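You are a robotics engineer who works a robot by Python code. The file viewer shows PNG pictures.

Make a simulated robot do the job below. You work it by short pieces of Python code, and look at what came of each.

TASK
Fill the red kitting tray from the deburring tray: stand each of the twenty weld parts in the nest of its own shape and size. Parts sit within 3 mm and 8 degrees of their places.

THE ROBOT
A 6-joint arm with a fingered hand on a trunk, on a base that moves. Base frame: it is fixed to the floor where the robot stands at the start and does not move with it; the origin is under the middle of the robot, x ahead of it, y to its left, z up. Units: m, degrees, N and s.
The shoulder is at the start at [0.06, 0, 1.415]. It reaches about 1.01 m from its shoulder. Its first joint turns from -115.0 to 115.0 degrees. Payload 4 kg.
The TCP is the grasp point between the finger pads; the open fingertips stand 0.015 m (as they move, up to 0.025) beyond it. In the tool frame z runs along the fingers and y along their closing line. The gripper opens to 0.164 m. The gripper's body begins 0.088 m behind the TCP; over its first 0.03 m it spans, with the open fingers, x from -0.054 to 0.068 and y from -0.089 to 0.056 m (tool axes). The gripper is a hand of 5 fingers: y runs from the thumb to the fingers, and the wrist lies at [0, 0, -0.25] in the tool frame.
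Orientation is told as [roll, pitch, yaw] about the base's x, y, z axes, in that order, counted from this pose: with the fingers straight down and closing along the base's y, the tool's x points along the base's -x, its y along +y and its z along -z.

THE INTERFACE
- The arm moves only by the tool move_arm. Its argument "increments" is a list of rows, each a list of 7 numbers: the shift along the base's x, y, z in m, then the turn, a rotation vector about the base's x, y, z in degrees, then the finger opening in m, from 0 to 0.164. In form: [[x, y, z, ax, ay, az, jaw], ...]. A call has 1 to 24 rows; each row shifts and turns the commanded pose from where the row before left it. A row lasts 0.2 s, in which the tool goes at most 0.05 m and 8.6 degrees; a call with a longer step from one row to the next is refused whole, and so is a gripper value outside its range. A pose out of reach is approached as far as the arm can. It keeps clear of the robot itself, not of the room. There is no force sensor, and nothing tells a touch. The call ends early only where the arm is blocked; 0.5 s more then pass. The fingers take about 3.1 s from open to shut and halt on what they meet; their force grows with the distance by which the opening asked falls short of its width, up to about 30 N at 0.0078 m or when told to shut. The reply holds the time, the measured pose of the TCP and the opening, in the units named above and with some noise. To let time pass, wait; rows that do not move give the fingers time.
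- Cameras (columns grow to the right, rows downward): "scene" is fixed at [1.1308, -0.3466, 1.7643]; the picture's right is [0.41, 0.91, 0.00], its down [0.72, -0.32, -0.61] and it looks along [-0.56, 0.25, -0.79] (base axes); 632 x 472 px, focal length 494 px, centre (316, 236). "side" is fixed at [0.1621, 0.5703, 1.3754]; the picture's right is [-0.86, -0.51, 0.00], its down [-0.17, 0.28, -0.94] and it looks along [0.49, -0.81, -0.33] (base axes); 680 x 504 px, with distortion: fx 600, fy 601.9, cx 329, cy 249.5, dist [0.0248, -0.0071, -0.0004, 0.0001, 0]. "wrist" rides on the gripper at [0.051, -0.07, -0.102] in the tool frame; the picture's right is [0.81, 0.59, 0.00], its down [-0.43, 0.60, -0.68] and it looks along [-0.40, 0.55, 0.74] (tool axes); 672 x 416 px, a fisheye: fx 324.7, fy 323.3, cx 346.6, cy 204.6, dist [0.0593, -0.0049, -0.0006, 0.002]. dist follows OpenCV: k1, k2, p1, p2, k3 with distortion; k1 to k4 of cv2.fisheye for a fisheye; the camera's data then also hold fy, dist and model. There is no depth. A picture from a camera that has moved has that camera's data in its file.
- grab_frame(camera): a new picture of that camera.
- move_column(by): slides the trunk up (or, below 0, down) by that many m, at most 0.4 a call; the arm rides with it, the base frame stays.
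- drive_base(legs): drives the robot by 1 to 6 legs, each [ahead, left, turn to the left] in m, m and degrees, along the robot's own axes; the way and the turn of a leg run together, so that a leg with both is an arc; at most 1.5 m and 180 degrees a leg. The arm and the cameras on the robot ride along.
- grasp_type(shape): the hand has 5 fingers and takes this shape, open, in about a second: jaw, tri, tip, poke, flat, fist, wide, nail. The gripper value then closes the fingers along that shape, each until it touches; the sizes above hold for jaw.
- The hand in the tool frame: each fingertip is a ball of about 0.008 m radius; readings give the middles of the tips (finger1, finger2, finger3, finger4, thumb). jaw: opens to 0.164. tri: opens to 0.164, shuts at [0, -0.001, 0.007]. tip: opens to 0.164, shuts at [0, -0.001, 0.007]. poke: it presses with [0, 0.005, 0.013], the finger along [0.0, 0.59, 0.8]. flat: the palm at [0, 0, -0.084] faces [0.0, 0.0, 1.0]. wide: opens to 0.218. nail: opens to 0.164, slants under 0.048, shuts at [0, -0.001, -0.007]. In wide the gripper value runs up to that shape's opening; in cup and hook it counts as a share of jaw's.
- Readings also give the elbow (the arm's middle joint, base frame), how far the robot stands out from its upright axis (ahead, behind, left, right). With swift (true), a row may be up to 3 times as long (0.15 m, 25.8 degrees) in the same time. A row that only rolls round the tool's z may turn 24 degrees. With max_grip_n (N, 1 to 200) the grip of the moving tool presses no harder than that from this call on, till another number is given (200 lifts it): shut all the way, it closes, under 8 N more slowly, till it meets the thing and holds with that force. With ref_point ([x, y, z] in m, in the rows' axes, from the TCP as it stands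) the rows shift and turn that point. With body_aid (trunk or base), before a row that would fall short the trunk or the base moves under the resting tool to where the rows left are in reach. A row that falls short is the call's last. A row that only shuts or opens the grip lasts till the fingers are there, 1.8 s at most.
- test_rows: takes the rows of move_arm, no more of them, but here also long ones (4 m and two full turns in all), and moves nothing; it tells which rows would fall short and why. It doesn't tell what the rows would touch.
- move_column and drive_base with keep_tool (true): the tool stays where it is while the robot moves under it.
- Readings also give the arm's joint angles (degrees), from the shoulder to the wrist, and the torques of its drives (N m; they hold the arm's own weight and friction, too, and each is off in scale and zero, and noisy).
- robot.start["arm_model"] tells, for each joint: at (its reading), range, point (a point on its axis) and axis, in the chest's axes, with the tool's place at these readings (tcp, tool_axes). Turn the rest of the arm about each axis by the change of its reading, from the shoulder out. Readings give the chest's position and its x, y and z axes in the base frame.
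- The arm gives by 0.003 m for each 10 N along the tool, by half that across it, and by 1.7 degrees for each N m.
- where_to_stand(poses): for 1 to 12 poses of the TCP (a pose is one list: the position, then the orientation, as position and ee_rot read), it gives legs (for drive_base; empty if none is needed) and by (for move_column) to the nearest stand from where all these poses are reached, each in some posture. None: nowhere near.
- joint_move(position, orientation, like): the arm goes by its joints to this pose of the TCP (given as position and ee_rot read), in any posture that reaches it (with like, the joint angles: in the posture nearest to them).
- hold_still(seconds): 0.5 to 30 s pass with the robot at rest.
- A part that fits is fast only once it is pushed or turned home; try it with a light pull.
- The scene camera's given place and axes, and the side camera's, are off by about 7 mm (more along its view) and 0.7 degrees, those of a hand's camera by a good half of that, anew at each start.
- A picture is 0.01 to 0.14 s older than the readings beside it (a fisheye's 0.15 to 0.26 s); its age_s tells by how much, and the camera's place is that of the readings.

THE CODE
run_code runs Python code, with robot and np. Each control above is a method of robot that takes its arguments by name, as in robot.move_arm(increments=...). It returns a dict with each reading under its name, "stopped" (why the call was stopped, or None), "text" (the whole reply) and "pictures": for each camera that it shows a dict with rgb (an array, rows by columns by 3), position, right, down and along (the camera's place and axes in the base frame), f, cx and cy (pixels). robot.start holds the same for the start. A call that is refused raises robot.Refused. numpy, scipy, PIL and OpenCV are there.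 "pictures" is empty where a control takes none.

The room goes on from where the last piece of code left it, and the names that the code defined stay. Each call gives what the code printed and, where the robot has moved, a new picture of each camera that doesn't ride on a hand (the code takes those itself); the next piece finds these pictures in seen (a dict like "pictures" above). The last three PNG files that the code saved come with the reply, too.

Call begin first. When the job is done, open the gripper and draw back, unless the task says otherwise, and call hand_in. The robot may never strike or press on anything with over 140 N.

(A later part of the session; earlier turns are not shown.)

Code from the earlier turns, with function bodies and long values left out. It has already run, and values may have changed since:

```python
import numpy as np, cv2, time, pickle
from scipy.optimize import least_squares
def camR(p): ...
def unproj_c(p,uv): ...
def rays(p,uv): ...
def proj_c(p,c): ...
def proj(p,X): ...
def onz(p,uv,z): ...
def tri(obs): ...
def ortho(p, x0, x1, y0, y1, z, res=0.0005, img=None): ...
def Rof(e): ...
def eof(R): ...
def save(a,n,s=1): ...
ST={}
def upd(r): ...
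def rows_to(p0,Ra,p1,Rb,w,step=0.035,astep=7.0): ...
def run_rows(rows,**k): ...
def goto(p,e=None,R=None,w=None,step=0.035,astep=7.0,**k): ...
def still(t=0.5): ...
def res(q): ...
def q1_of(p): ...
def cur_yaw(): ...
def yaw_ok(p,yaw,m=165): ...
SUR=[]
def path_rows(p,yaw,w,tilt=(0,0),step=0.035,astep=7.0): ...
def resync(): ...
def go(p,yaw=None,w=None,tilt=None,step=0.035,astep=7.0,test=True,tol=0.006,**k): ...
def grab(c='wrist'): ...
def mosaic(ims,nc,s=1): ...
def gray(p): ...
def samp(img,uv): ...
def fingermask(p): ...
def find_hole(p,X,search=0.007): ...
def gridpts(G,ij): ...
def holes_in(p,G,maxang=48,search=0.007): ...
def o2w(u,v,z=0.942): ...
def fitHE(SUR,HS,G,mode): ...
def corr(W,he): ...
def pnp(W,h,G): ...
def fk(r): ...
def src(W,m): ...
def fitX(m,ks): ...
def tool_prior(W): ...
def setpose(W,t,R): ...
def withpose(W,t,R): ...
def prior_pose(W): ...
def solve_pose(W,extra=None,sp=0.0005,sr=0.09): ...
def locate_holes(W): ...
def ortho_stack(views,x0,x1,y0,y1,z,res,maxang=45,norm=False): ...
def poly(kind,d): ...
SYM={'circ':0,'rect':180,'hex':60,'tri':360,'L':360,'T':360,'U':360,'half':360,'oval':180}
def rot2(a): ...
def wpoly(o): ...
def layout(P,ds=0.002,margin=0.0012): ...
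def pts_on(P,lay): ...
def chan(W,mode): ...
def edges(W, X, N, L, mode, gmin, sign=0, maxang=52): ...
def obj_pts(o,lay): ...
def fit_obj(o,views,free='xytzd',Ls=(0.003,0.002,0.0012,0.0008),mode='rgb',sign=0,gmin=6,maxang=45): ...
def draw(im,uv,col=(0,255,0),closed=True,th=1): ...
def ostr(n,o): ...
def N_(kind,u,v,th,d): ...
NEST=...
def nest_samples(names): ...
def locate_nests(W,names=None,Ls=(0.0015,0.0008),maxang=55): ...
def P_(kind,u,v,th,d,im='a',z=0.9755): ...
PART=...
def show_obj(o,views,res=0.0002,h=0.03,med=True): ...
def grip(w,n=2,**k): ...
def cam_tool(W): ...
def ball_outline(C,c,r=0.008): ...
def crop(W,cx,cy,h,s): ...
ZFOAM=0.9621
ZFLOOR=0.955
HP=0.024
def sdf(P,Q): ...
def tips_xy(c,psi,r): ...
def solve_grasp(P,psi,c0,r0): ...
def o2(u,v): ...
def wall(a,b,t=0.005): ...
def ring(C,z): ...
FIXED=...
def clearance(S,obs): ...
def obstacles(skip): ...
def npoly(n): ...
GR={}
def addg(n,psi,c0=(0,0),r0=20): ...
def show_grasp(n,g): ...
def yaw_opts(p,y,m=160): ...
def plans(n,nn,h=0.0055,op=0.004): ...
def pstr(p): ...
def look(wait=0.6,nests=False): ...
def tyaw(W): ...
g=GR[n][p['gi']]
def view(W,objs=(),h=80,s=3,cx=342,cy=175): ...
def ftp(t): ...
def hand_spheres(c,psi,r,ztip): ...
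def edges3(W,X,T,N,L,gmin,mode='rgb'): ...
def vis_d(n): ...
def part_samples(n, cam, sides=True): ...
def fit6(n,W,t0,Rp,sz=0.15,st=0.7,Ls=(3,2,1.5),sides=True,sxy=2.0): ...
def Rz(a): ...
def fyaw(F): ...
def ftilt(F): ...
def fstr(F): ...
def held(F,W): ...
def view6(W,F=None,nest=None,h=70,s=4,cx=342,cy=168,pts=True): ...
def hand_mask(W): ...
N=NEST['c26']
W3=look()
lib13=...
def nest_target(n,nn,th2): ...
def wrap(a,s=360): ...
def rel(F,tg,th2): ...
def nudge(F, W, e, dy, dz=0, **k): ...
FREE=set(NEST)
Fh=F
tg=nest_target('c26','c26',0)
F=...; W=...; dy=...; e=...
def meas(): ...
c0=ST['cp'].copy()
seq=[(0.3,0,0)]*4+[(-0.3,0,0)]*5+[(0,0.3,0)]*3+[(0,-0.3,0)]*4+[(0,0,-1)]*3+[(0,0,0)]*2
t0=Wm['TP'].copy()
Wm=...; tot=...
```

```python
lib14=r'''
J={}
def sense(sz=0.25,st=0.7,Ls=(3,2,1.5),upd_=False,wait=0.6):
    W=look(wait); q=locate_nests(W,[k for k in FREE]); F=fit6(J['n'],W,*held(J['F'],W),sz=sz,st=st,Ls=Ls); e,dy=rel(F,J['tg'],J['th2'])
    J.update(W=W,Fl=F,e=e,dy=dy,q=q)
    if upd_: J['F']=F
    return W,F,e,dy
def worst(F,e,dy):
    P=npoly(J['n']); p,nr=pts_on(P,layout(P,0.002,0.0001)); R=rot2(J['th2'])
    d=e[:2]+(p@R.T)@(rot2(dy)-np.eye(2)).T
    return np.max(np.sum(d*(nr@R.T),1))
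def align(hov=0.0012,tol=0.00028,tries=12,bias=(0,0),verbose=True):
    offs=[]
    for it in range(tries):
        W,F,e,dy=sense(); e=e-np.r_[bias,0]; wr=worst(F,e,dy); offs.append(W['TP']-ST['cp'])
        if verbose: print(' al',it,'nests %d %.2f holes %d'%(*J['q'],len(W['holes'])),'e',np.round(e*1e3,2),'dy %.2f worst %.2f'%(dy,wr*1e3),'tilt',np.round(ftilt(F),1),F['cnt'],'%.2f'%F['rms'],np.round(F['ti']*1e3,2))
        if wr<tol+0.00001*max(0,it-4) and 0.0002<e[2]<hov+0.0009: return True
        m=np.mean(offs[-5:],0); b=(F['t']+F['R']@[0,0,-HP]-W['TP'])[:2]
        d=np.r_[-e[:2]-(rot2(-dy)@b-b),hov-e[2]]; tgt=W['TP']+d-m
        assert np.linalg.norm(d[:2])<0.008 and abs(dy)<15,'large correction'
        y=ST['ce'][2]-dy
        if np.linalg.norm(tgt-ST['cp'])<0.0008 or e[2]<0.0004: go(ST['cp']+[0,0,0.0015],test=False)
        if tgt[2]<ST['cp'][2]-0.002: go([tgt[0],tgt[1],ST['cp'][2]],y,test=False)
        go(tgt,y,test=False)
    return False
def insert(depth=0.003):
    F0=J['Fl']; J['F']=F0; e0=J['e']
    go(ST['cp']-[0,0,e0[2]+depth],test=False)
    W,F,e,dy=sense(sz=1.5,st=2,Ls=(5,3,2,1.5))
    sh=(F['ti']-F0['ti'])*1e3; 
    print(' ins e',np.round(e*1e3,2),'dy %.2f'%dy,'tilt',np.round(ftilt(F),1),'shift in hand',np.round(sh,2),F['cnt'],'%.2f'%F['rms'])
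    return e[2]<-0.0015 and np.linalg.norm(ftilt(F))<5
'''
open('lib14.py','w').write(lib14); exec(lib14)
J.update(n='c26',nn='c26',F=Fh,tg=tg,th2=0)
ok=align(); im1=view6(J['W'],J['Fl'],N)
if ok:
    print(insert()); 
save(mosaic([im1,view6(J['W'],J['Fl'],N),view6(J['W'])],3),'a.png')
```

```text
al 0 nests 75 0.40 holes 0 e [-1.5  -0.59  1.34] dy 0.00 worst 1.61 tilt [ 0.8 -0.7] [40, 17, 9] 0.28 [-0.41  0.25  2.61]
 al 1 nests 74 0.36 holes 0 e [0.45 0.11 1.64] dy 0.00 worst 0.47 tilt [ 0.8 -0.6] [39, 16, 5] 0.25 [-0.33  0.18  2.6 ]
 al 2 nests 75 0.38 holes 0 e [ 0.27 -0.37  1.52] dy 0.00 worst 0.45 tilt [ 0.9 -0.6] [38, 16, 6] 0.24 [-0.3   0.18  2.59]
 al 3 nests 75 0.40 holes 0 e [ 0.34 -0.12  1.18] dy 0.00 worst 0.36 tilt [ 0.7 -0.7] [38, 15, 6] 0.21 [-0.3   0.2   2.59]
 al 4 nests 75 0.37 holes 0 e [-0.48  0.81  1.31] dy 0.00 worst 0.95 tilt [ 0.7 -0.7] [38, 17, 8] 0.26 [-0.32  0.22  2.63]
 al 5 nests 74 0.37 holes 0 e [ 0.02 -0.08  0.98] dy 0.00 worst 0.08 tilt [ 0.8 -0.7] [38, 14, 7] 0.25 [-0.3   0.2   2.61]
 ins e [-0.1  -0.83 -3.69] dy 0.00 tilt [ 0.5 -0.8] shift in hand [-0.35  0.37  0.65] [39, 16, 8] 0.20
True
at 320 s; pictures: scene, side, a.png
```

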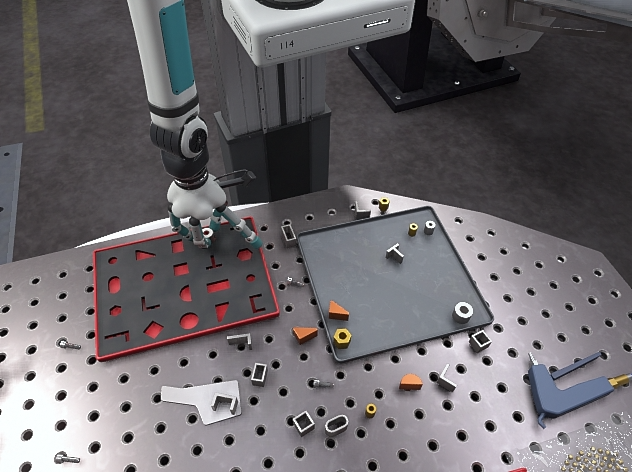

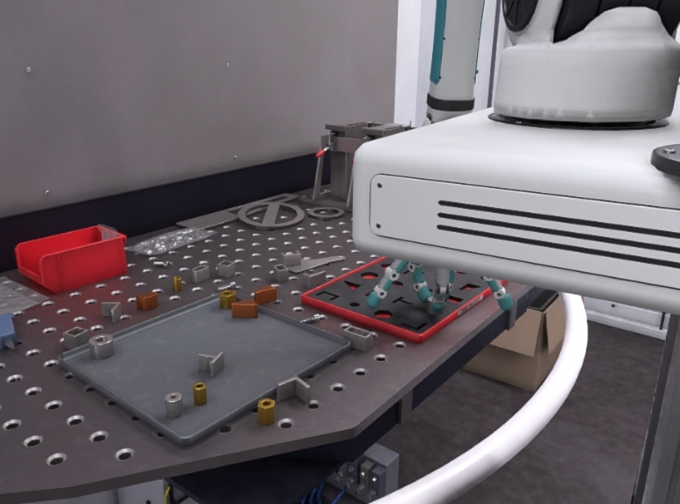

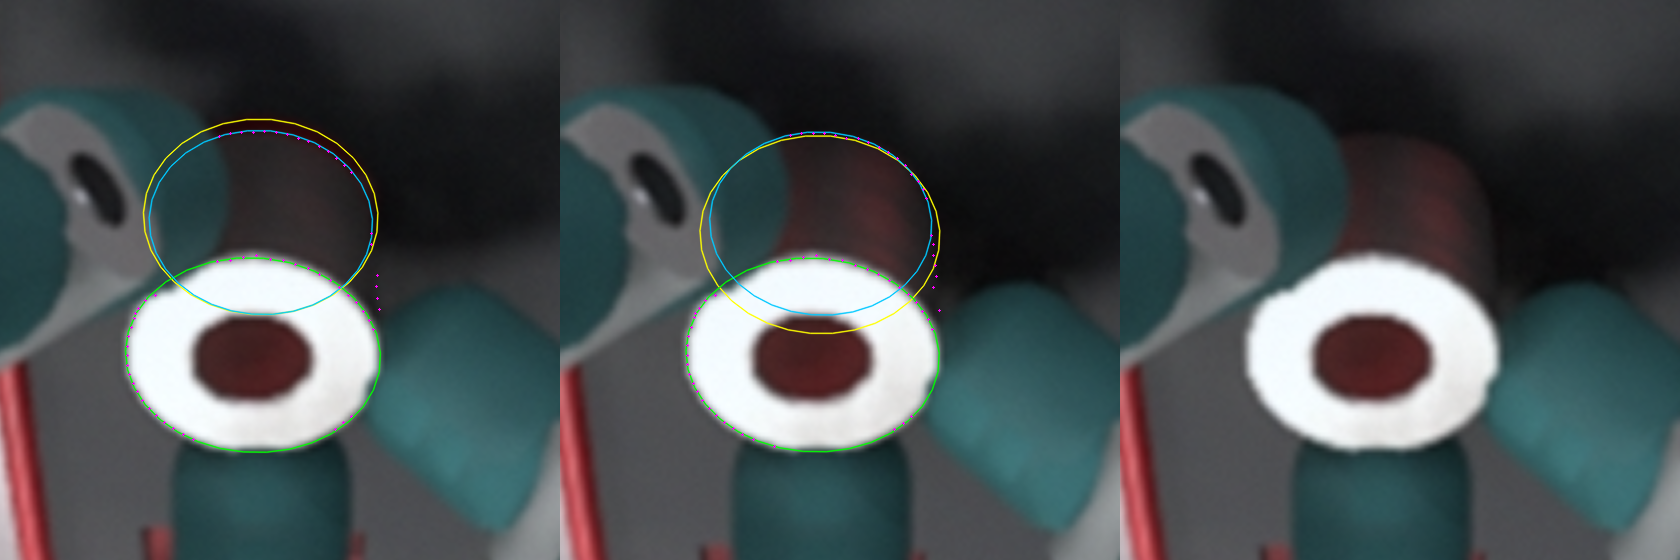

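```python
lib15=r'''
def seat_release(r,op=0.003):
    t,R=held(J['F'],J['W']); dz=(t[2]-HP)-ZFLOOR
    n=max(1,int(np.ceil(dz/0.002))); go(ST['cp']-[0,0,dz+0.0002],step=dz/n+0.0002,test=False)
    W=look(); locate_nests(W,list(FREE-{J['nn']})); F=fit6(J['n'],W,*held(J['F'],W),sz=1.0,st=1,sides=False); J['Ws']=W; J['Fs']=F
    print(' seated top z %.4f'%F['t'][2],'shift',np.round((F['ti']-J['F']['ti'])*1e3,2),'tilt',np.round(ftilt(F),1),'w',ST['w'])
    grip(2*(r+op-0.0078),3); still(0.5)
    go(ST['cp']+[0,0,0.022],step=0.008,test=False)
def verify(n,nn,th2,W):
    tg=nest_target(n,nn,th2); F=fit6(n,W,np.r_[tg,ZFLOOR+HP],Rz(th2),sz=2,st=2,sides=False,Ls=(4,2,1.5))
    print(' check %s in %s: off'%(n,nn),np.round((F['t']-np.r_[tg,ZFLOOR+HP])*1e3,2),'dyaw %.1f'%wrap(fyaw(F)-th2),'tilt',np.round(ftilt(F),1),F['cnt'],'%.2f'%F['rms'])
    return F
DONE={}
def mark(n,nn,th2):
    FREE.discard(nn); DONE[n]=(nn,th2); PART[n]=dict(PART[n],xy=nest_target(n,nn,th2),th=th2,z=ZFLOOR+HP)
'''
open('lib15.py','w').write(lib15); exec(lib15)
PART0={k:dict(v) for k,v in PART.items()}
print(ST['r']['fingertips'],ST['w'])
seat_release(g['r']); W=look(); locate_nests(W,list(FREE-{'c26'})); F=verify('c26','c26',0,W)
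save(mosaic([view6(J['Ws'],J['Fs'],N),view6(W,F,N),view6(W)],3),'a.png')
```

```text
[[0.1025, -0.0335, -0.0015], [0.0106, 0.0145, 0.0072], [-0.0112, 0.016, 0.006], [-0.102, -0.0326, -0.003], [-0.0003, -0.0191, 0.0065]] 0.0232
 seated top z 0.9788 shift [-0.34  0.35  0.65] tilt [ 0.4 -0.6] w 0.0232
 check c26 in c26: off [-0.38  0.02 -0.82] dyaw -0.0 tilt [-0.   0.4] [46, 0, 0] 0.13
at 325 s; pictures: scene, side, a.png
```

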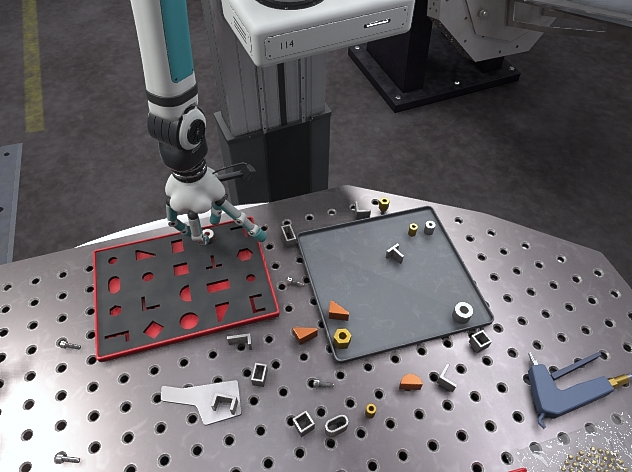

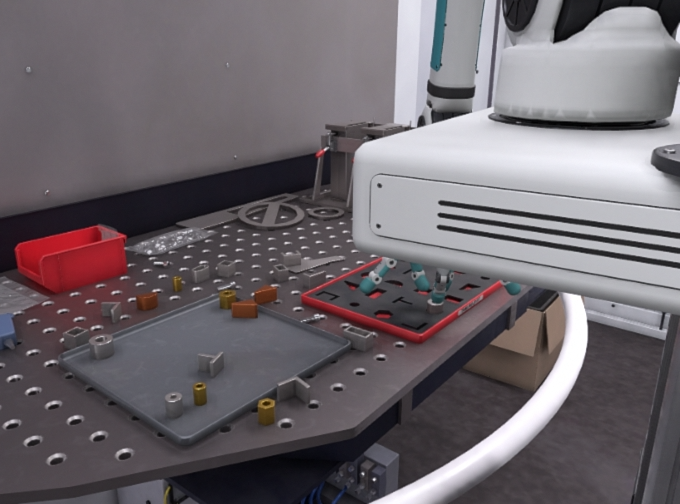

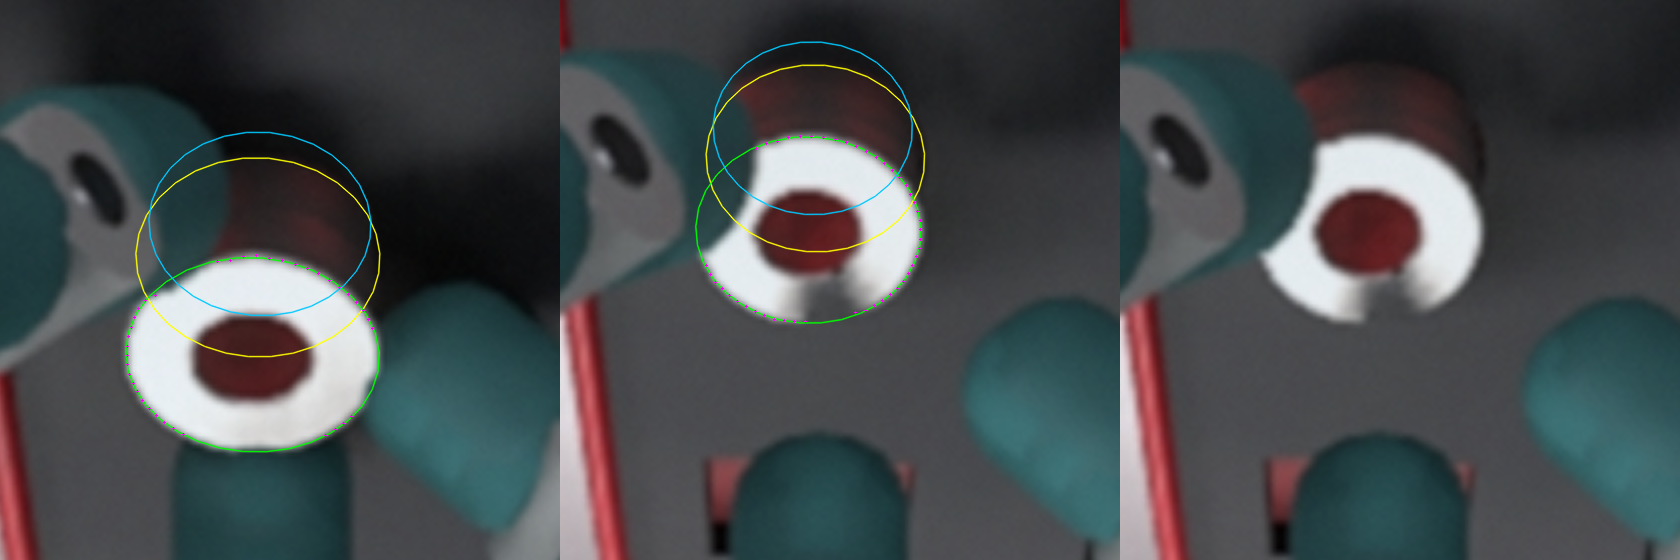

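```python
ZFLOOR=0.9542; mark('c26','c26',0)
CAND={'sqA':['sq1','sq2'],'sqB':['sq1','sq2'],'LA':['L1','L2'],'LB':['L1','L2'],'brassA':['c16a','c16b'],'brassB':['c16a','c16b'],'triA':['tri1','tri2'],'triB':['tri1','tri2']}
for n in PART: CAND.setdefault(n,[n])
# rectL: extra grasps shifted along its length
for psi in (0,180):
    for dx in (-0.007,0.007):
        g0=[g for g in GR['rectL'][:2] if g['psi']==psi][0]; GR['rectL'].append(dict(psi=psi,c=g0['c']+[dx,0],r=g0['r']))
def cl_each(S,obs):
    out={}
    for nm,P,z in obs:
        if np.linalg.norm(P.mean(0)-S[:12,:2].mean(0))>0.17 and len(nm)>0 and nm[0] in 'SN': continue
        d=np.hypot(np.maximum(sdf(P,S[:,:2]),0),np.maximum(S[:,2]-z,0))-S[:,3]
        v=min(d[S[:,4]==0].min(),d[S[:,4]==1].min()-0.002)
        if v<0.008: out[nm]=min(v,out.get(nm,1))
    return out
def build_opts(h=0.0058):
    OBS=[('F'+a,b,c) for a,b,c in FIXED]+[('S'+n,wpoly(o),o['z']) for n,o in PART.items() if n not in DONE]+[('N'+n,wpoly(o),ZFLOOR+HP) for n,o in NEST.items()]
    PK={};PL={}
    for n,o in PART.items():
        if n in DONE: continue
        sym=90 if n[:2]=='sq' else SYM[o['kind']]
        for gi,g in enumerate(GR[n]):
            c=o['xy']+rot2(o['th'])@g['c']; y=o['th']+g['psi']; yo=yaw_opts(c,y)
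            if not yo: continue
            PK[n,gi]=(yo[0],cl_each(hand_spheres(c,y,g['r']+0.0035,o['z']-h),[b for b in OBS if b[0]!='S'+n]))
            if sym==0 and gi>0:
                for nn in CAND[n]: PL[n,gi,nn]=PL[n,first,nn]
                continue
            first=gi
            for nn in CAND[n]:
                N=NEST[nn]; L=[]
                for k in (range(0,360,sym) if sym else range(0,360,5)):
                    th=N['th']+k; c2=N['xy']+rot2(th)@g['c']; y2=th+g['psi']; yo2=yaw_opts(c2,y2)
                    if yo2: L.append((yo2[0],th,cl_each(hand_spheres(c2,y2,g['r']+0.0025,ZFLOOR+HP-h),[b for b in OBS if b[0]!='N'+nn])))
                PL[n,gi,nn]=L
    return PK,PL
for n in PART:
    if PART[n]['kind']=='circ': GR[n]=GR[n][-12:]+GR[n][:-12]
t0=time.time(); PK,PL=build_opts(); print(time.time()-t0)
for n in PART:
    if n in DONE or PART[n]['kind']=='circ': continue
    for gi in range(len(GR[n])):
        if (n,gi) in PK: print(n,gi,round(PK[n,gi][0]),{k:round(v*1e3,1) for k,v in PK[n,gi][1].items()})
        else: print(n,gi,'yaw out')
    for nn in CAND[n]:
        gi=[g for g in range(len(GR[n])) if (n,g) in PK]
        if gi: print('     ->',nn,[(round(a),{k:round(v*1e3,1) for k,v in c.items()}) for a,b,c in PL[n,gi[0],nn]])
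```

```text
6.662113189697266
sqA 0 3 {'Fgrey': np.float64(-0.7)}
sqA 1 yaw out
sqA 2 -177 {'Fgrey': np.float64(7.5), 'Fgun': np.float64(-11.0)}
sqA 3 -87 {'Fgrey': np.float64(-3.2), 'Sc32': np.float64(-5.5)}
     -> sq1 [(-233, {'Fred': np.float64(5.2), 'NLun': np.float64(-1.8), 'NrectL': np.float64(-2.7), 'NL1': np.float64(-1.8)}), (-143, {'Fred': np.float64(-1.1), 'NLun': np.float64(-1.8), 'Noval': np.float64(-4.1)}), (-53, {'Fred': np.float64(-1.1), 'Nc32': np.float64(-0.5), 'Nsq2': np.float64(-3.4)})]
     -> sq2 [(-8, {'Fred': np.float64(4.9), 'Nc32': np.float64(7.6), 'Nsq1': np.float64(3.6), 'NT': np.float64(6.8), 'Nc20': np.float64(4.9)}), (-278, {'Nhalf': np.float64(-1.6), 'NrectS': np.float64(7.2)}), (-188, {'Fred': np.float64(4.9), 'Ntri1': np.float64(7.7), 'Nc32': np.float64(7.8), 'NT': np.float64(4.7)}), (-98, {'Nhalf': np.float64(5.7), 'NrectS': np.float64(-1.4)})]
LA 0 -194 {'Fbin': np.float64(-9.0)}
     -> L1 [(-142, {'Nc32': np.float64(-6.9), 'Nsq1': np.float64(2.7), 'NhexS': np.float64(6.9), 'Noval': np.float64(-5.0), 'Nc16b': np.float64(5.9)})]
     -> L2 []
half 0 64 {}
     -> half [(-188, {'Fred': np.float64(4.6), 'NrectL': np.float64(-0.0), 'Nc26': np.float64(5.7)})]
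oval 0 yaw out
oval 1 -89 {}
     -> oval [(-188, {'Fred': np.float64(4.8), 'Nsq1': np.float64(3.5), 'NLun': np.float64(1.5), 'Nc20': np.float64(7.1)}), (-8, {'Fred': np.float64(3.1), 'NLun': np.float64(2.2)})]
sqB 0 9 {'Soval': np.float64(-8.6), 'SrectS': np.float64(-8.9)}
sqB 1 -261 {'SbrassA': np.float64(-7.4)}
sqB 2 -171 {}
sqB 3 -81 {'Soval': np.float64(-6.3)}
     -> sq1 [(-233, {'Fred': np.float64(5.2), 'NLun': np.float64(-1.8), 'NrectL': np.float64(-2.7), 'NL1': np.float64(-1.8)}), (-143, {'Fred': np.float64(-1.1), 'NLun': np.float64(-1.8), 'Noval': np.float64(-4.1)}), (-53, {'Fred': np.float64(-1.1), 'Nc32': np.float64(-0.5), 'Nsq2': np.float64(-3.4)})]
     -> sq2 [(-8, {'Fred': np.float64(4.9), 'Nc32': np.float64(7.6), 'Nsq1': np.float64(3.6), 'NT': np.float64(6.8), 'Nc20': np.float64(4.9)}), (-278, {'Nhalf': np.float64(-1.6), 'NrectS': np.float64(7.2)}), (-188, {'Fred': np.float64(4.9), 'Ntri1': np.float64(7.7), 'Nc32': np.float64(7.8), 'NT': np.float64(4.7)}), (-98, {'Nhalf': np.float64(5.7), 'NrectS': np.float64(-1.4)})]
hexB 0 42 {'Fgrey': np.float64(-2.0), 'Shalf': np.float64(3.4), 'StriA': np.float64(-1.2)}
hexB 1 -258 {'Fgrey': np.float64(-2.0), 'Fbolt': np.float64(7.4), 'StriA': np.float64(-1.8), 'StriB': np.float64(2.3)}
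hexB 2 -198 {'Fgrey': np.float64(-2.0), 'SbrassA': np.float64(5.7), 'StriB': np.float64(5.8)}
hexB 3 -138 {'Fgrey': np.float64(-1.5), 'StriA': np.float64(0.1)}
hexB 4 -78 {'Fgrey': np.float64(1.6), 'StriA': np.float64(3.9)}
hexB 5 -18 {'Fgrey': np.float64(-0.3)}
     -> hexB [(-248, {'Fgrey': np.float64(4.3), 'SrectL': np.float64(-4.9), 'Ntri1': np.float64(2.9), 'NrectL': np.float64(-0.4), 'NL2': np.float64(-0.4)}), (-188, {'Fred': np.float64(-0.5)}), (-128, {'Fgrey': np.float64(4.0), 'Fred': np.float64(5.3), 'Nc16a': np.float64(2.7), 'NT': np.float64(2.5), 'NL2': np.float64(1.7), 'Nc26': np.float64(-2.2)}), (-68, {'Fred': np.float64(2.0), 'Nc16a': np.float64(2.7), 'Nsq2': np.float64(0.3)}), (-8, {'Fred': np.float64(4.1), 'Ntri1': np.float64(5.6), 'NT': np.float64(3.5)})]
triA 0 -166 {'Fgrey': np.float64(-2.0), 'ShexB': np.float64(7.3)}
     -> tri1 [(-233, {'Fred': np.float64(3.1), 'Nc32': np.float64(3.9), 'NrectL': np.float64(-1.5)})]
     -> tri2 [(-142, {'Fred': np.float64(7.6), 'Nsq2': np.float64(-1.4), 'Nc20': np.float64(5.9), 'Nc16b': np.float64(3.6)})]
triB 0 -129 {'NU': np.float64(-10.0)}
     -> tri1 [(-233, {'Fred': np.float64(3.1), 'Nc32': np.float64(3.9), 'NrectL': np.float64(-1.5)})]
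     -> tri2 [(-142, {'Fred': np.float64(7.6), 'Nsq2': np.float64(-1.4), 'Nc20': np.float64(5.9), 'Nc16b': np.float64(3.6)})]
rectS 0 -33 {'Fred': np.float64(-1.8), 'NU': np.float64(-6.0)}
rectS 1 -213 {'StriB': np.float64(5.5)}
     -> rectS [(-8, {'Fred': np.float64(7.3), 'Ntri2': np.float64(3.3)}), (-188, {'Fred': np.float64(7.3), 'NrectL': np.float64(0.4), 'Nc26': np.float64(4.5), 'Ntri2': np.float64(7.2)})]
U 0 yaw out
Lun 0 30 {'Fred': np.float64(2.6), 'NU': np.float64(6.1), 'Nc32': np.float64(-10.0)}
     -> Lun []
T 0 yaw out
hexS 0 31 {'Fgrey': np.float64(3.7), 'SbrassB': np.float64(-3.8), 'SLB': np.float64(1.9)}
hexS 1 yaw out
hexS 2 -209 {'ST': np.float64(1.0), 'SLB': np.float64(-0.6)}
hexS 3 -149 {'Fgrey': np.float64(-1.7), 'SLB': np.float64(6.0)}
hexS 4 -89 {'Fgrey': np.float64(-0.6)}
hexS 5 -29 {'Fgrey': np.float64(-0.0)}
     -> hexS [(-277, {'Fbolt': np.float64(6.0), 'Nc32': np.float64(1.9), 'NLun': np.float64(2.5)}), (-217, {'Fred': np.float64(4.4), 'NL1': np.float64(6.6), 'Nc20': np.float64(-1.4), 'Noval': np.float64(3.8)}), (-157, {'Fred': np.float64(4.4), 'Nsq1': np.float64(-4.2), 'NLun': np.float64(6.2), 'NL1': np.float64(6.8), 'Nc16b': np.float64(6.1)}), (-97, {'Nsq2': np.float64(1.2), 'Noval': np.float64(-1.8)}), (-37, {'Fred': np.float64(5.5), 'NLun': np.float64(6.2), 'NL1': np.float64(3.3), 'Nc16b': np.float64(5.2)})]
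LB 0 -156 {'Fgrey': np.float64(-3.6), 'SbrassB': np.float64(-8.1)}
     -> L1 [(-142, {'Nc32': np.float64(-6.9), 'Nsq1': np.float64(2.7), 'NhexS': np.float64(6.9), 'Noval': np.float64(-5.0), 'Nc16b': np.float64(5.9)})]
     -> L2 []
rectL 0 -5 {'Fgrey': np.float64(-4.2), 'Fbolt': np.float64(1.5)}
rectL 1 -185 {'Fgrey': np.float64(-5.8)}
rectL 2 -5 {'Fgrey': np.float64(-5.8), 'Fbolt': np.float64(1.5)}
rectL 3 -5 {'Fgrey': np.float64(-3.8), 'Fbolt': np.float64(1.5)}
rectL 4 -185 {'Fgrey': np.float64(0.1)}
rectL 5 -185 {'Fgrey': np.float64(-5.7)}
     -> rectL [(-277, {'Fred': np.float64(3.0), 'Ntri1': np.float64(-1.5), 'Nsq1': np.float64(5.2), 'NL1': np.float64(7.5), 'NT': np.float64(4.5)}), (-97, {'Fred': np.float64(3.0), 'Ntri1': np.float64(5.0), 'NT': np.float64(-0.3)})]
at 325 s; pictures: none, as the robot has not moved
```

```python
go(ST['cp']+[0,0,0.06]); go([0.47,-0.42,1.10],-200,w=0.16); still(); Wf1=grab(); go([0.46,-0.46,1.12],-250); still(); Wf2=grab()
save(np.vstack([Wf1['rgb'],Wf2['rgb']]),'a.png',1.5)
ims=[]
for z in (0.951,1.025):
    for k in (40,41,47):
        im=ortho(SUR[k],0.9,1.25,-0.3,0.35,z,res=0.00125); ims.append(im)
save(mosaic(ims,3),'b.png')
save(mosaic([SUR[k]['rgb'] for k in (40,41,46,47)],2),'c.png')
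```

```text
at 331 s; pictures: scene, side, a.png, b.png, c.png
```

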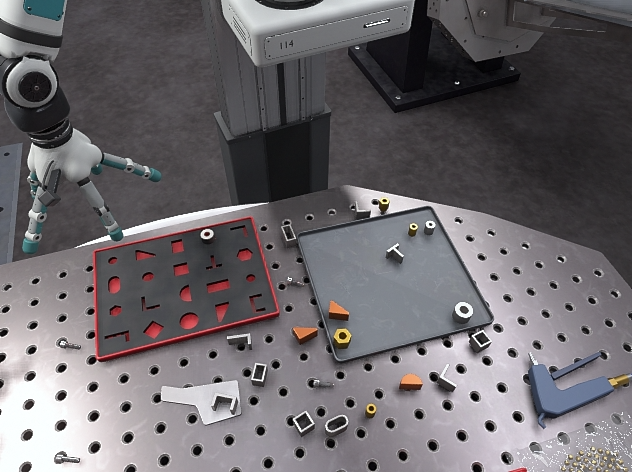

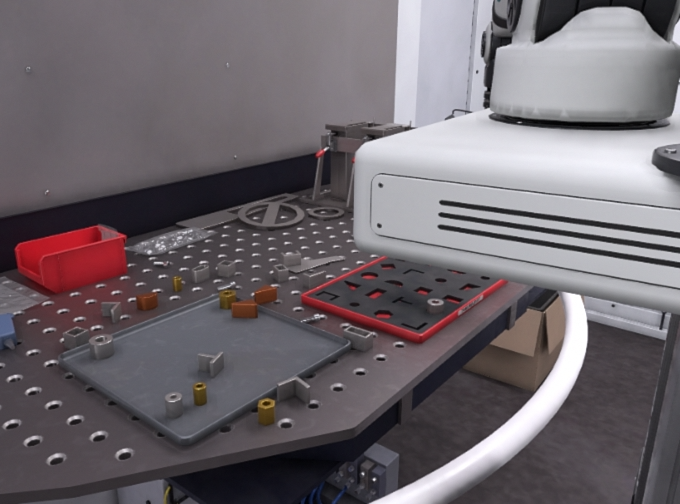

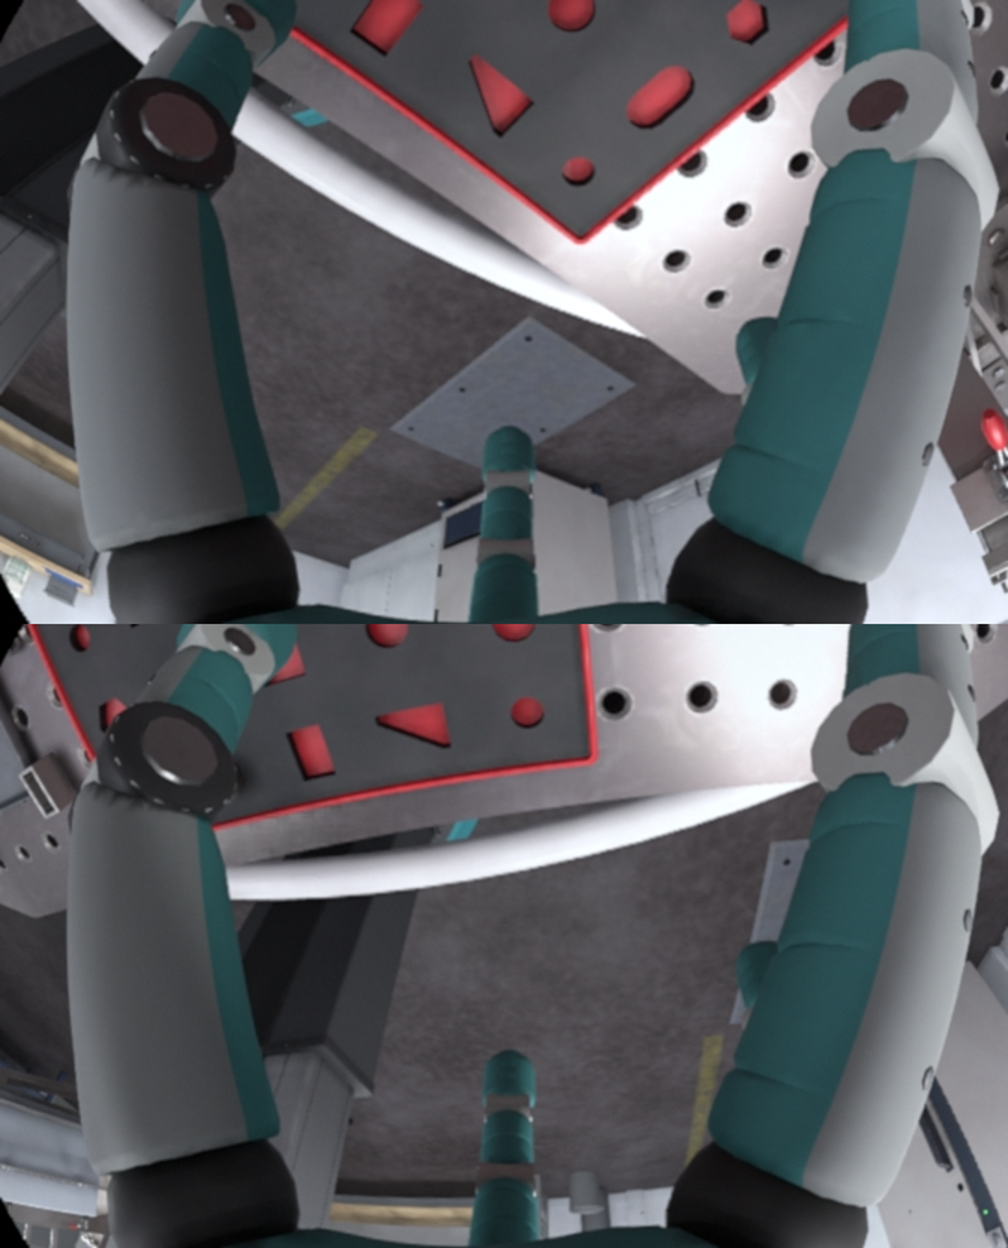

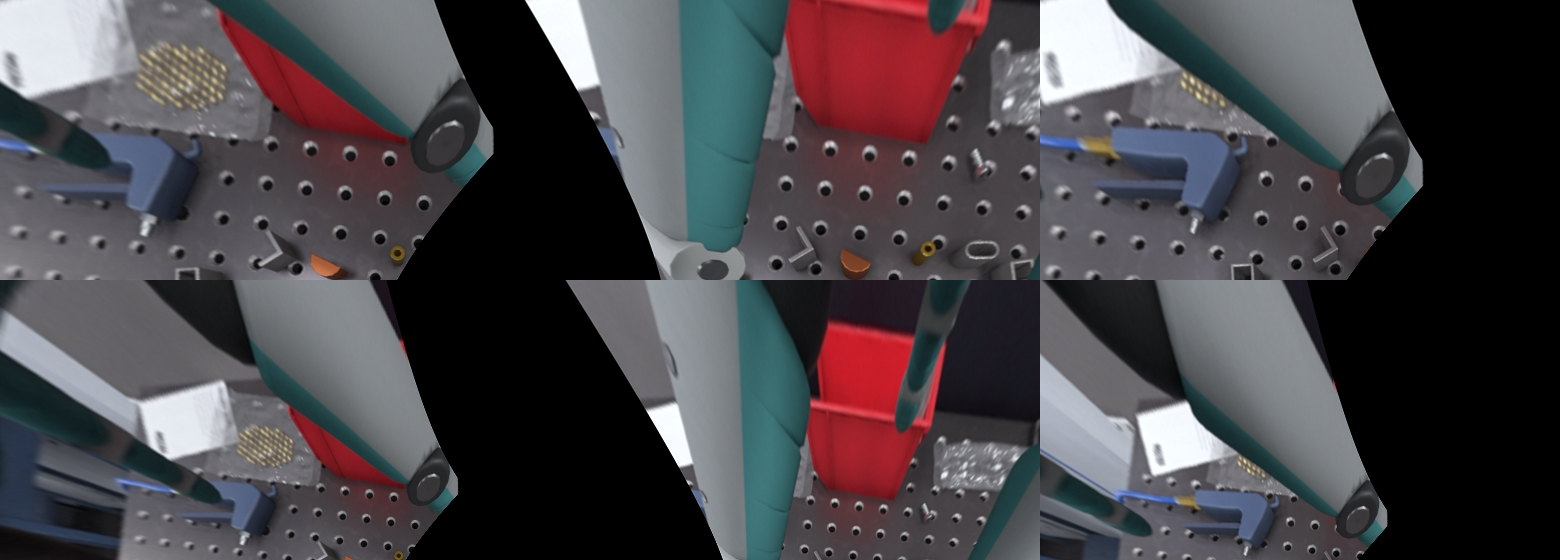

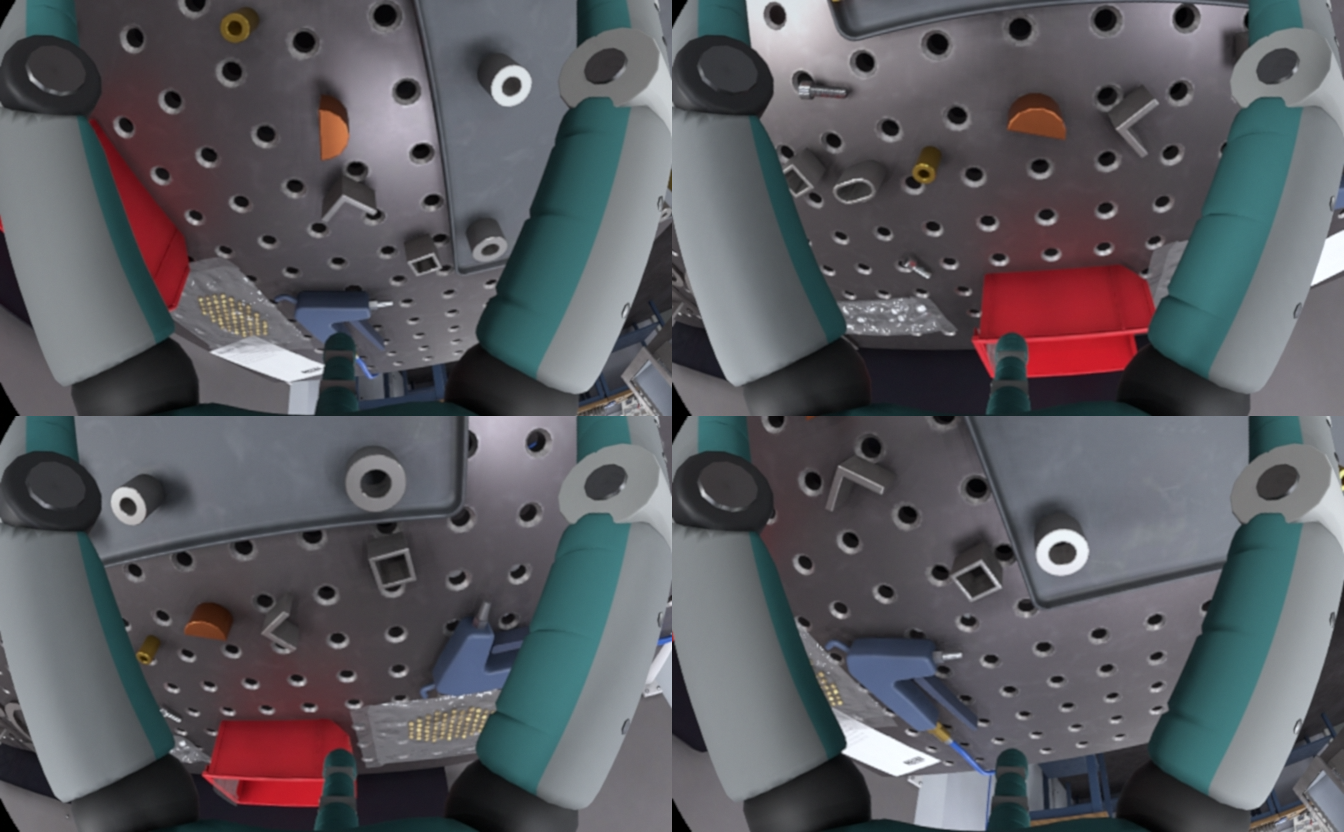

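```python
FIXED[-1]=('bin',np.array([[1.075,0.05],[1.062,-0.18],[1.3,-0.18],[1.3,0.05]]),1.04)
go([0.42,-0.46,1.14],-100); go([0.27,-0.44,1.16],-60); still(); Wf3=grab()
im=Wf3['rgb'].copy(); im=(255*(im/255.)**0.6).astype(np.uint8); t=np.linspace(0,2*np.pi,60)
for z in (0.0,): draw(im,proj(Wf3,np.c_[0.2+0.31*np.cos(t),-0.24+0.31*np.sin(t),np.full(60,z)]),(255,255,0))
save(im,'a.png',2); print(onz(Wf1,[(353,212),(262,287)],0))
```

```text
[[-0.4049 -1.0467  0.    ]
 [-1.3545 -0.94    0.    ]]
at 339 s; pictures: scene, side, a.png
```

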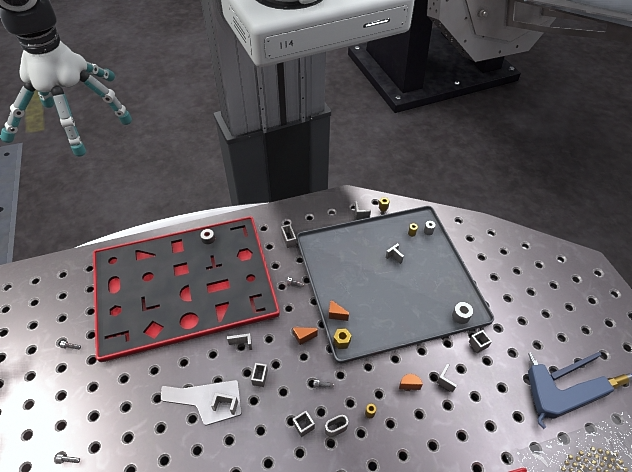

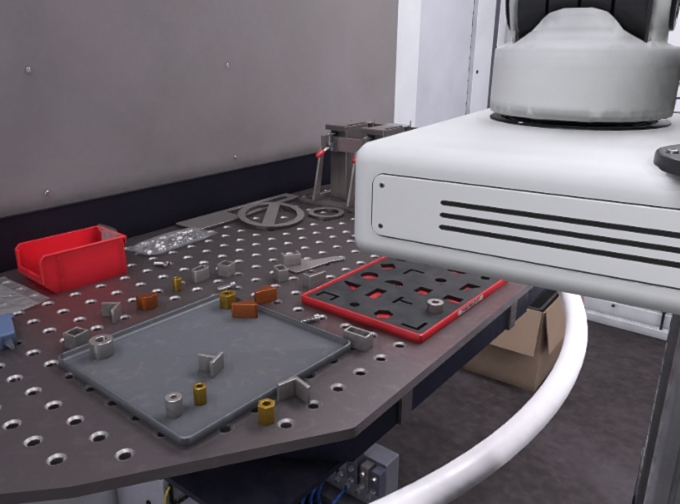

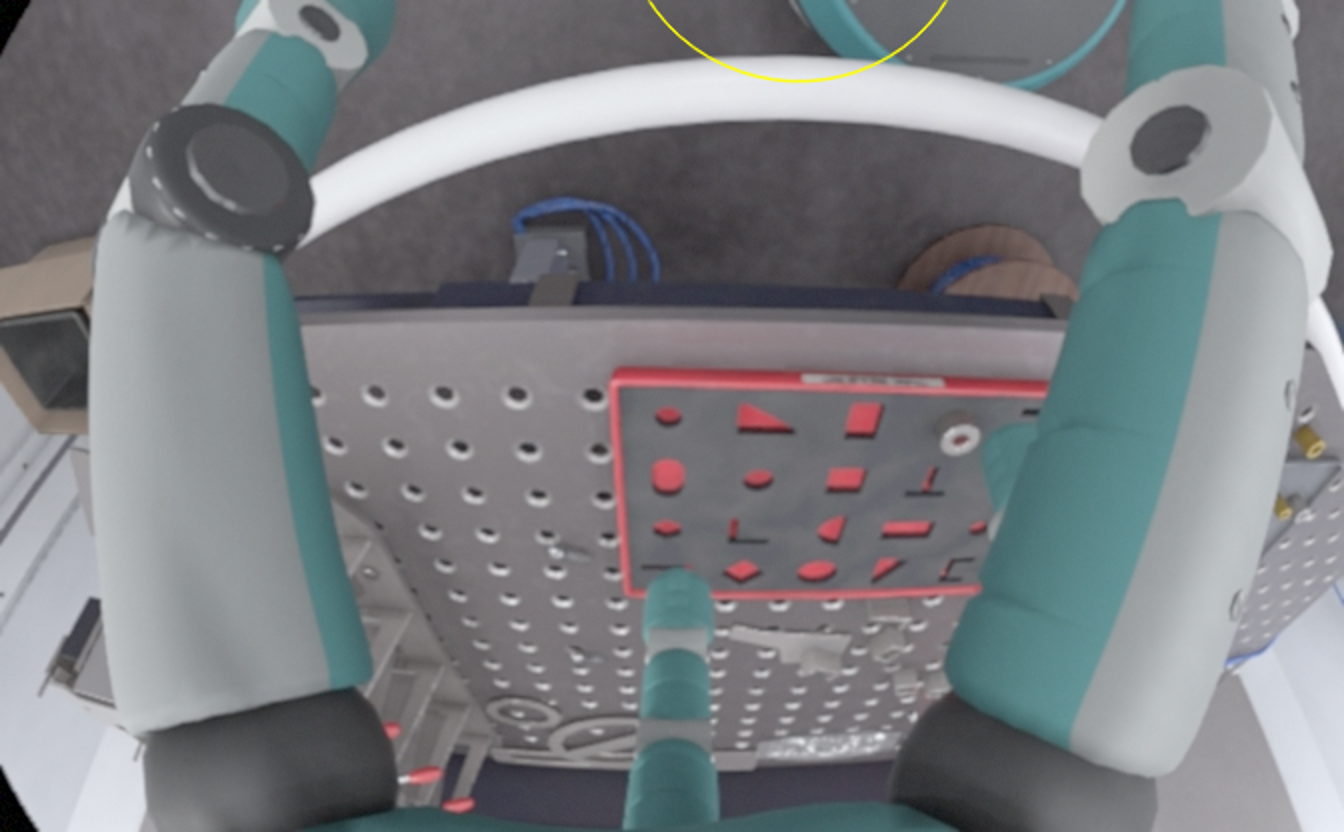

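```python
go([0.45,-0.42,1.15],-80); go([0.76,-0.02,1.10],-100,w=0.06)
r=upd(robot.drive_base(legs=[[0,-0.24,0]])); print(r['text']); still(); resync(); print(ST['cp'],ST['ce'])
SH=np.array(ST['r']['chest position'][:2])+[0.06,0]
def q1_of(p): return -np.degrees(np.arctan2(p[1]-SH[1],p[0]-SH[0]))-0
for yw in (-100,-160):
    go([0.80,-0.30,1.05],yw); W=look(); print(len(W['holes']),W['dq'],(W['TP']-ST['cp'])*1e3,eof(W['TR']),ST['r']['joint angles'],q1_of(ST['cp']))
```

```text
time_s: 346.8
position: [0.761, -0.2567, 1.1014]
ee_rot: [-0.1, 0.3, -99.9]
width: 0.0613
shape: tri
fingertips: [[0.1086, -0.0352, -0.007], [0.0229, 0.0308, 0.0059], [-0.0216, 0.0304, 0.0059], [-0.1099, -0.0358, -0.0085], [0.0008, -0.0379, 0.0074]]
joint angles: [2.3, 37.7, 0.0, 109.6, 0.6, 32.8, 6.9]
joint torques: [0.07, -22.82, -0.2, -7.37, 0.14, 0.02, -0.04]
elbow: [0.5087, -0.2483, 1.6697]
trunk travel left (down, up): [-0.943, 0.047]
robot x, y, heading: [0.2005, -0.2385, -0.3]
stands out: [0.633, 0.312, 0.308, 0.308]
chest position: [0.204, -0.2373, 1.4143]
chest axes: [[1.0, -0.0029, -0.0017], [0.0029, 1.0, -0.0004], [0.0017, 0.0004, 1.0]]
[ 0.761  -0.2562  1.1014] [ -0.1   0.3 -99.9]
13 [ 0.4106  0.0242  1.6337 -0.2975  0.6757  0.2653] [ 1.0526 -1.9557 -0.4891] [ -0.1036   0.3349 -99.8128] [6.9, 48.4, 0.0, 98.9, 0.6, 32.8, 2.3] 6.724721405494414
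10 [-0.3692 -0.6468 -0.3784  0.1003  0.3092  0.1576] [ 0.3747 -1.047  -0.4749] [   0.1696   -0.1423 -159.8871] [6.6, 48.3, 0.0, 99.2, -0.4, 32.5, 63.5] 6.724721405494414
at 352 s; pictures: scene, side
```

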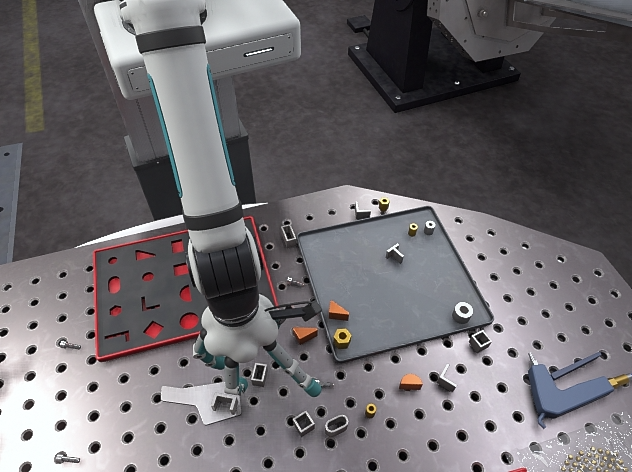

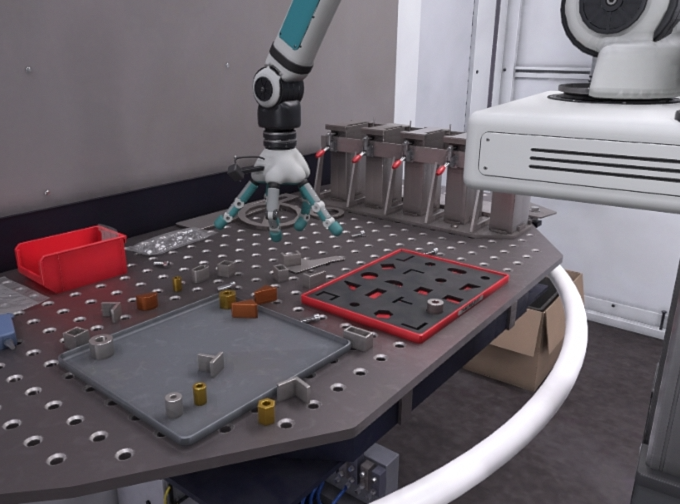

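```python
def yaw_opts(p,y,m=166): return [y+k for k in (-720,-360,0,360) if yaw_ok(p,y+k,m)]
PK,PL=build_opts()
import random
def evalopt(n,nn,left,filled):
    best=(-1,None)
    def mn(c): return min([v for k,v in c.items() if k[0]=='F' or (k[0]=='S' and k[1:] in left) or (k[0]=='N' and k[1:] in filled)]+[0.006])
    circ=PART[n]['kind']=='circ'; cache=None
    for gi in range(len(GR[n])):
        if (n,gi) not in PK or not PL[n,gi,nn]: continue
        a=mn(PK[n,gi][1])
        if cache is None or not circ: cache=max((mn(c),y,th) for y,th,c in PL[n,gi,nn])
        b=cache[0]; sc=cost(a)+cost(b)
        if best[1] is None or sc<best[0]: best=(sc,(gi,a,b,cache[1],cache[2]))
    return best if best[1] is not None else (1e3,None)
def cost(v): return np.exp(-v/0.0018)
from functools import lru_cache
REL={}
def setup():
    global REL; REL={}
    for n in PART:
        if n in DONE: continue
        for nn in CAND[n]:
            s=set()
            for gi in range(len(GR[n])):
                if (n,gi) in PK:
                    s|=set(PK[n,gi][1]); [s.update(c) for _,_,c in PL[n,gi,nn]]
            REL[n,nn]=({k[1:] for k in s if k[0]=='S'},{k[1:] for k in s if k[0]=='N'})
    ev.cache_clear()
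@lru_cache(None)
def ev(n,nn,left,filled): return evalopt(n,nn,left,filled)
def total(seq,show=False):
    left={n for n,_ in seq}; filled={v[0] for v in DONE.values()}; T=0
    for i,(n,nn) in enumerate(seq):
        left.discard(n); sc,b=ev(n,nn,frozenset(left&REL[n,nn][0]),frozenset(filled&REL[n,nn][1])); T+=sc+0.01*i*(PART[n]['kind'] in 'LTU'); filled.add(nn)
        if show: print('%-7s->%-6s'%(n,nn),None if b is None else 'g%d yaw %.0f pick %.1f place %.1f yaw2 %.0f'%(b[0],PK[n,b[0]][0],b[1]*1e3,b[2]*1e3,b[3]))
    return T
def anneal(seq,N=20000,T0=1.0):
    cur=list(seq); cc=total(cur); best=(cc,cur)
    for it in range(N):
        s=list(cur); u=random.random()
        if u<0.1:
            i=random.randrange(len(s)); js=[j for j in range(len(s)) if j!=i and CAND[s[j][0]]==CAND[s[i][0]]]
            if not js: continue
            j=js[0]; s[i],s[j]=(s[i][0],s[j][1]),(s[j][0],s[i][1])
        else: s.insert(random.randrange(len(s)),s.pop(random.randrange(len(s))))
        c=total(s)
        if c<cc or random.random()<np.exp((cc-c)/(T0*(1-it/N)**2+1e-3)):
            cur,cc=s,c
            if c<best[0]: best=(c,s)
    return best
setup(); used=set(); seq=[]
for n in PART:
    if n in DONE: continue
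    nn=[c for c in CAND[n] if c not in used][0]; used.add(nn); seq.append((n,nn))
t0=time.time(); c,SEQ=anneal(seq); print(c,time.time()-t0); total(SEQ,True)
```

```text
20.50084241390943 5.389016628265381
Lun    ->Lun    g0 yaw 30 pick 2.6 place 6.0 yaw2 38
LA     ->L2     g0 yaw -194 pick 6.0 place -1.0 yaw2 37
rectS  ->rectS  g1 yaw -213 pick 5.5 place 6.0 yaw2 -8
triB   ->tri2   g0 yaw -129 pick 6.0 place 6.0 yaw2 -142
U      ->U      g0 yaw 55 pick 6.0 place 4.8 yaw2 -188
sqA    ->sq1    g0 yaw 3 pick -0.7 place 3.6 yaw2 37
brassB ->c16a   g2 yaw -100 pick 6.0 place 5.6 yaw2 -95
LB     ->L1     g0 yaw -156 pick -3.6 place 2.7 yaw2 -142
c32    ->c32    g13 yaw 10 pick 6.0 place 6.0 yaw2 -190
c20    ->c20    g23 yaw 110 pick 6.0 place 6.0 yaw2 -30
triA   ->tri1   g0 yaw -166 pick -2.0 place 3.1 yaw2 -233
hexS   ->hexS   g0 yaw 31 pick 3.7 place 6.0 yaw2 -97
hexB   ->hexB   g4 yaw -78 pick 1.6 place 4.1 yaw2 -8
brassA ->c16b   g15 yaw 30 pick 6.0 place 5.5 yaw2 -135
sqB    ->sq2    g2 yaw -171 pick 6.0 place 6.0 yaw2 -278
half   ->half   g0 yaw 64 pick 6.0 place 4.6 yaw2 -188
rectL  ->rectL  g4 yaw -185 pick 0.1 place 1.0 yaw2 -97
T      ->T      g0 yaw 104 pick 6.0 place -1.5 yaw2 -98
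oval   ->oval   g1 yaw -89 pick 6.0 place 2.2 yaw2 -8
at 352 s; pictures: none, as the robot has not moved
```

```python
def mkplan(n,nn,h=0.0058,op=0.0035,gi=None,yaw2=None):
    left={k for k in PART if k not in DONE and k!=n}; filled={v[0] for v in DONE.values()}
    sc,b=evalopt(n,nn,left,filled)
    if gi is None: gi=b[0]
    if yaw2 is None: yaw2,th2=b[3],b[4]
    else: th2=yaw2-GR[n][gi]['psi']
    g=GR[n][gi]; o=PART[n]; c=o['xy']+rot2(o['th'])@g['c']; yaw=yaw_opts(c,o['th']+g['psi'])[0]
    if o['kind']=='circ': th2=yaw2-g['psi']
    return dict(n=n,nn=nn,gi=gi,yaw=yaw,yaw2=yaw2,th2=th2,h=h,op=op)
def scene_plot(S,obs,c,hh=0.15,res=0.0006):
    im=np.full((int(2*hh/res),)*2+(3,),255,np.uint8); T=lambda P:np.c_[(c[1]+hh-P[:,1])/res,(c[0]+hh-P[:,0])/res]; t=np.arange(24)*np.pi/12
    for nm,P,z in obs: draw(im,T(P),(0,0,0) if z>0.97 else (150,150,150))
    for s in S:
        if s[2]<S[0,2]+0.016: draw(im,T(s[:2]+s[3]*np.c_[np.cos(t),np.sin(t)]),(255,0,0) if s[2]==S[0,2] else (0,150,255))
    return im
ims=[]
left={n for n,_ in SEQ}; filled={'c26'}
for n,nn in SEQ:
    left.discard(n); sc,b=evalopt(n,nn,left,filled); g=GR[n][b[0]]; o=PART[n]
    obs=FIXED+[(k,wpoly(PART[k]),PART[k]['z']) for k in left]+[('N'+k,wpoly(NEST[k]),0.9782) for k in filled]
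    if b[1]<0.002:
        c=o['xy']+rot2(o['th'])@g['c']; S=hand_spheres(c,o['th']+g['psi'],g['r']+0.0035,o['z']-0.0058); print(n,'pick',clearance(S,obs)); ims.append(scene_plot(S,obs+[(n,wpoly(o),1)],c))
    if b[2]<0.002:
        c=NEST[nn]['xy']+rot2(b[4])@g['c']; S=hand_spheres(c,b[3],g['r']+0.0025,0.9782-0.0058); print(n,'place',clearance(S,obs)); ims.append(scene_plot(S,obs+[(n,wpoly(NEST[nn]),1)],c))
    filled.add(nn)
save(mosaic(ims,3),'a.png')
```

```text
LA place [(np.float64(-0.0010144896891449602), 'red'), (np.float64(0.01841265913889058), 'red')]
sqA pick [(np.float64(-0.0006587671051309293), 'grey'), (np.float64(0.014600329355155248), 'gun')]
LB pick [(np.float64(-0.003608886589095389), 'grey'), (np.float64(0.01950531411691248), 'c20')]
triA pick [(np.float64(-0.0020314100810564437), 'grey'), (np.float64(0.007786293829498161), 'grey')]
hexB pick [(np.float64(0.0015903575030889652), 'grey'), (np.float64(0.05213722775163071), 'bolt')]
rectL pick [(np.float64(9.05238484061946e-05), 'grey'), (np.float64(0.011238510485495852), 'grey')]
rectL place [(np.float64(0.0009604918325298965), 'Ntri1'), (np.float64(0.004908070038307469), 'red')]
T place [(np.float64(-0.001520234282893238), 'Nc26'), (np.float64(0.004975094876480983), 'red')]
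at 352 s; pictures: a.png
```

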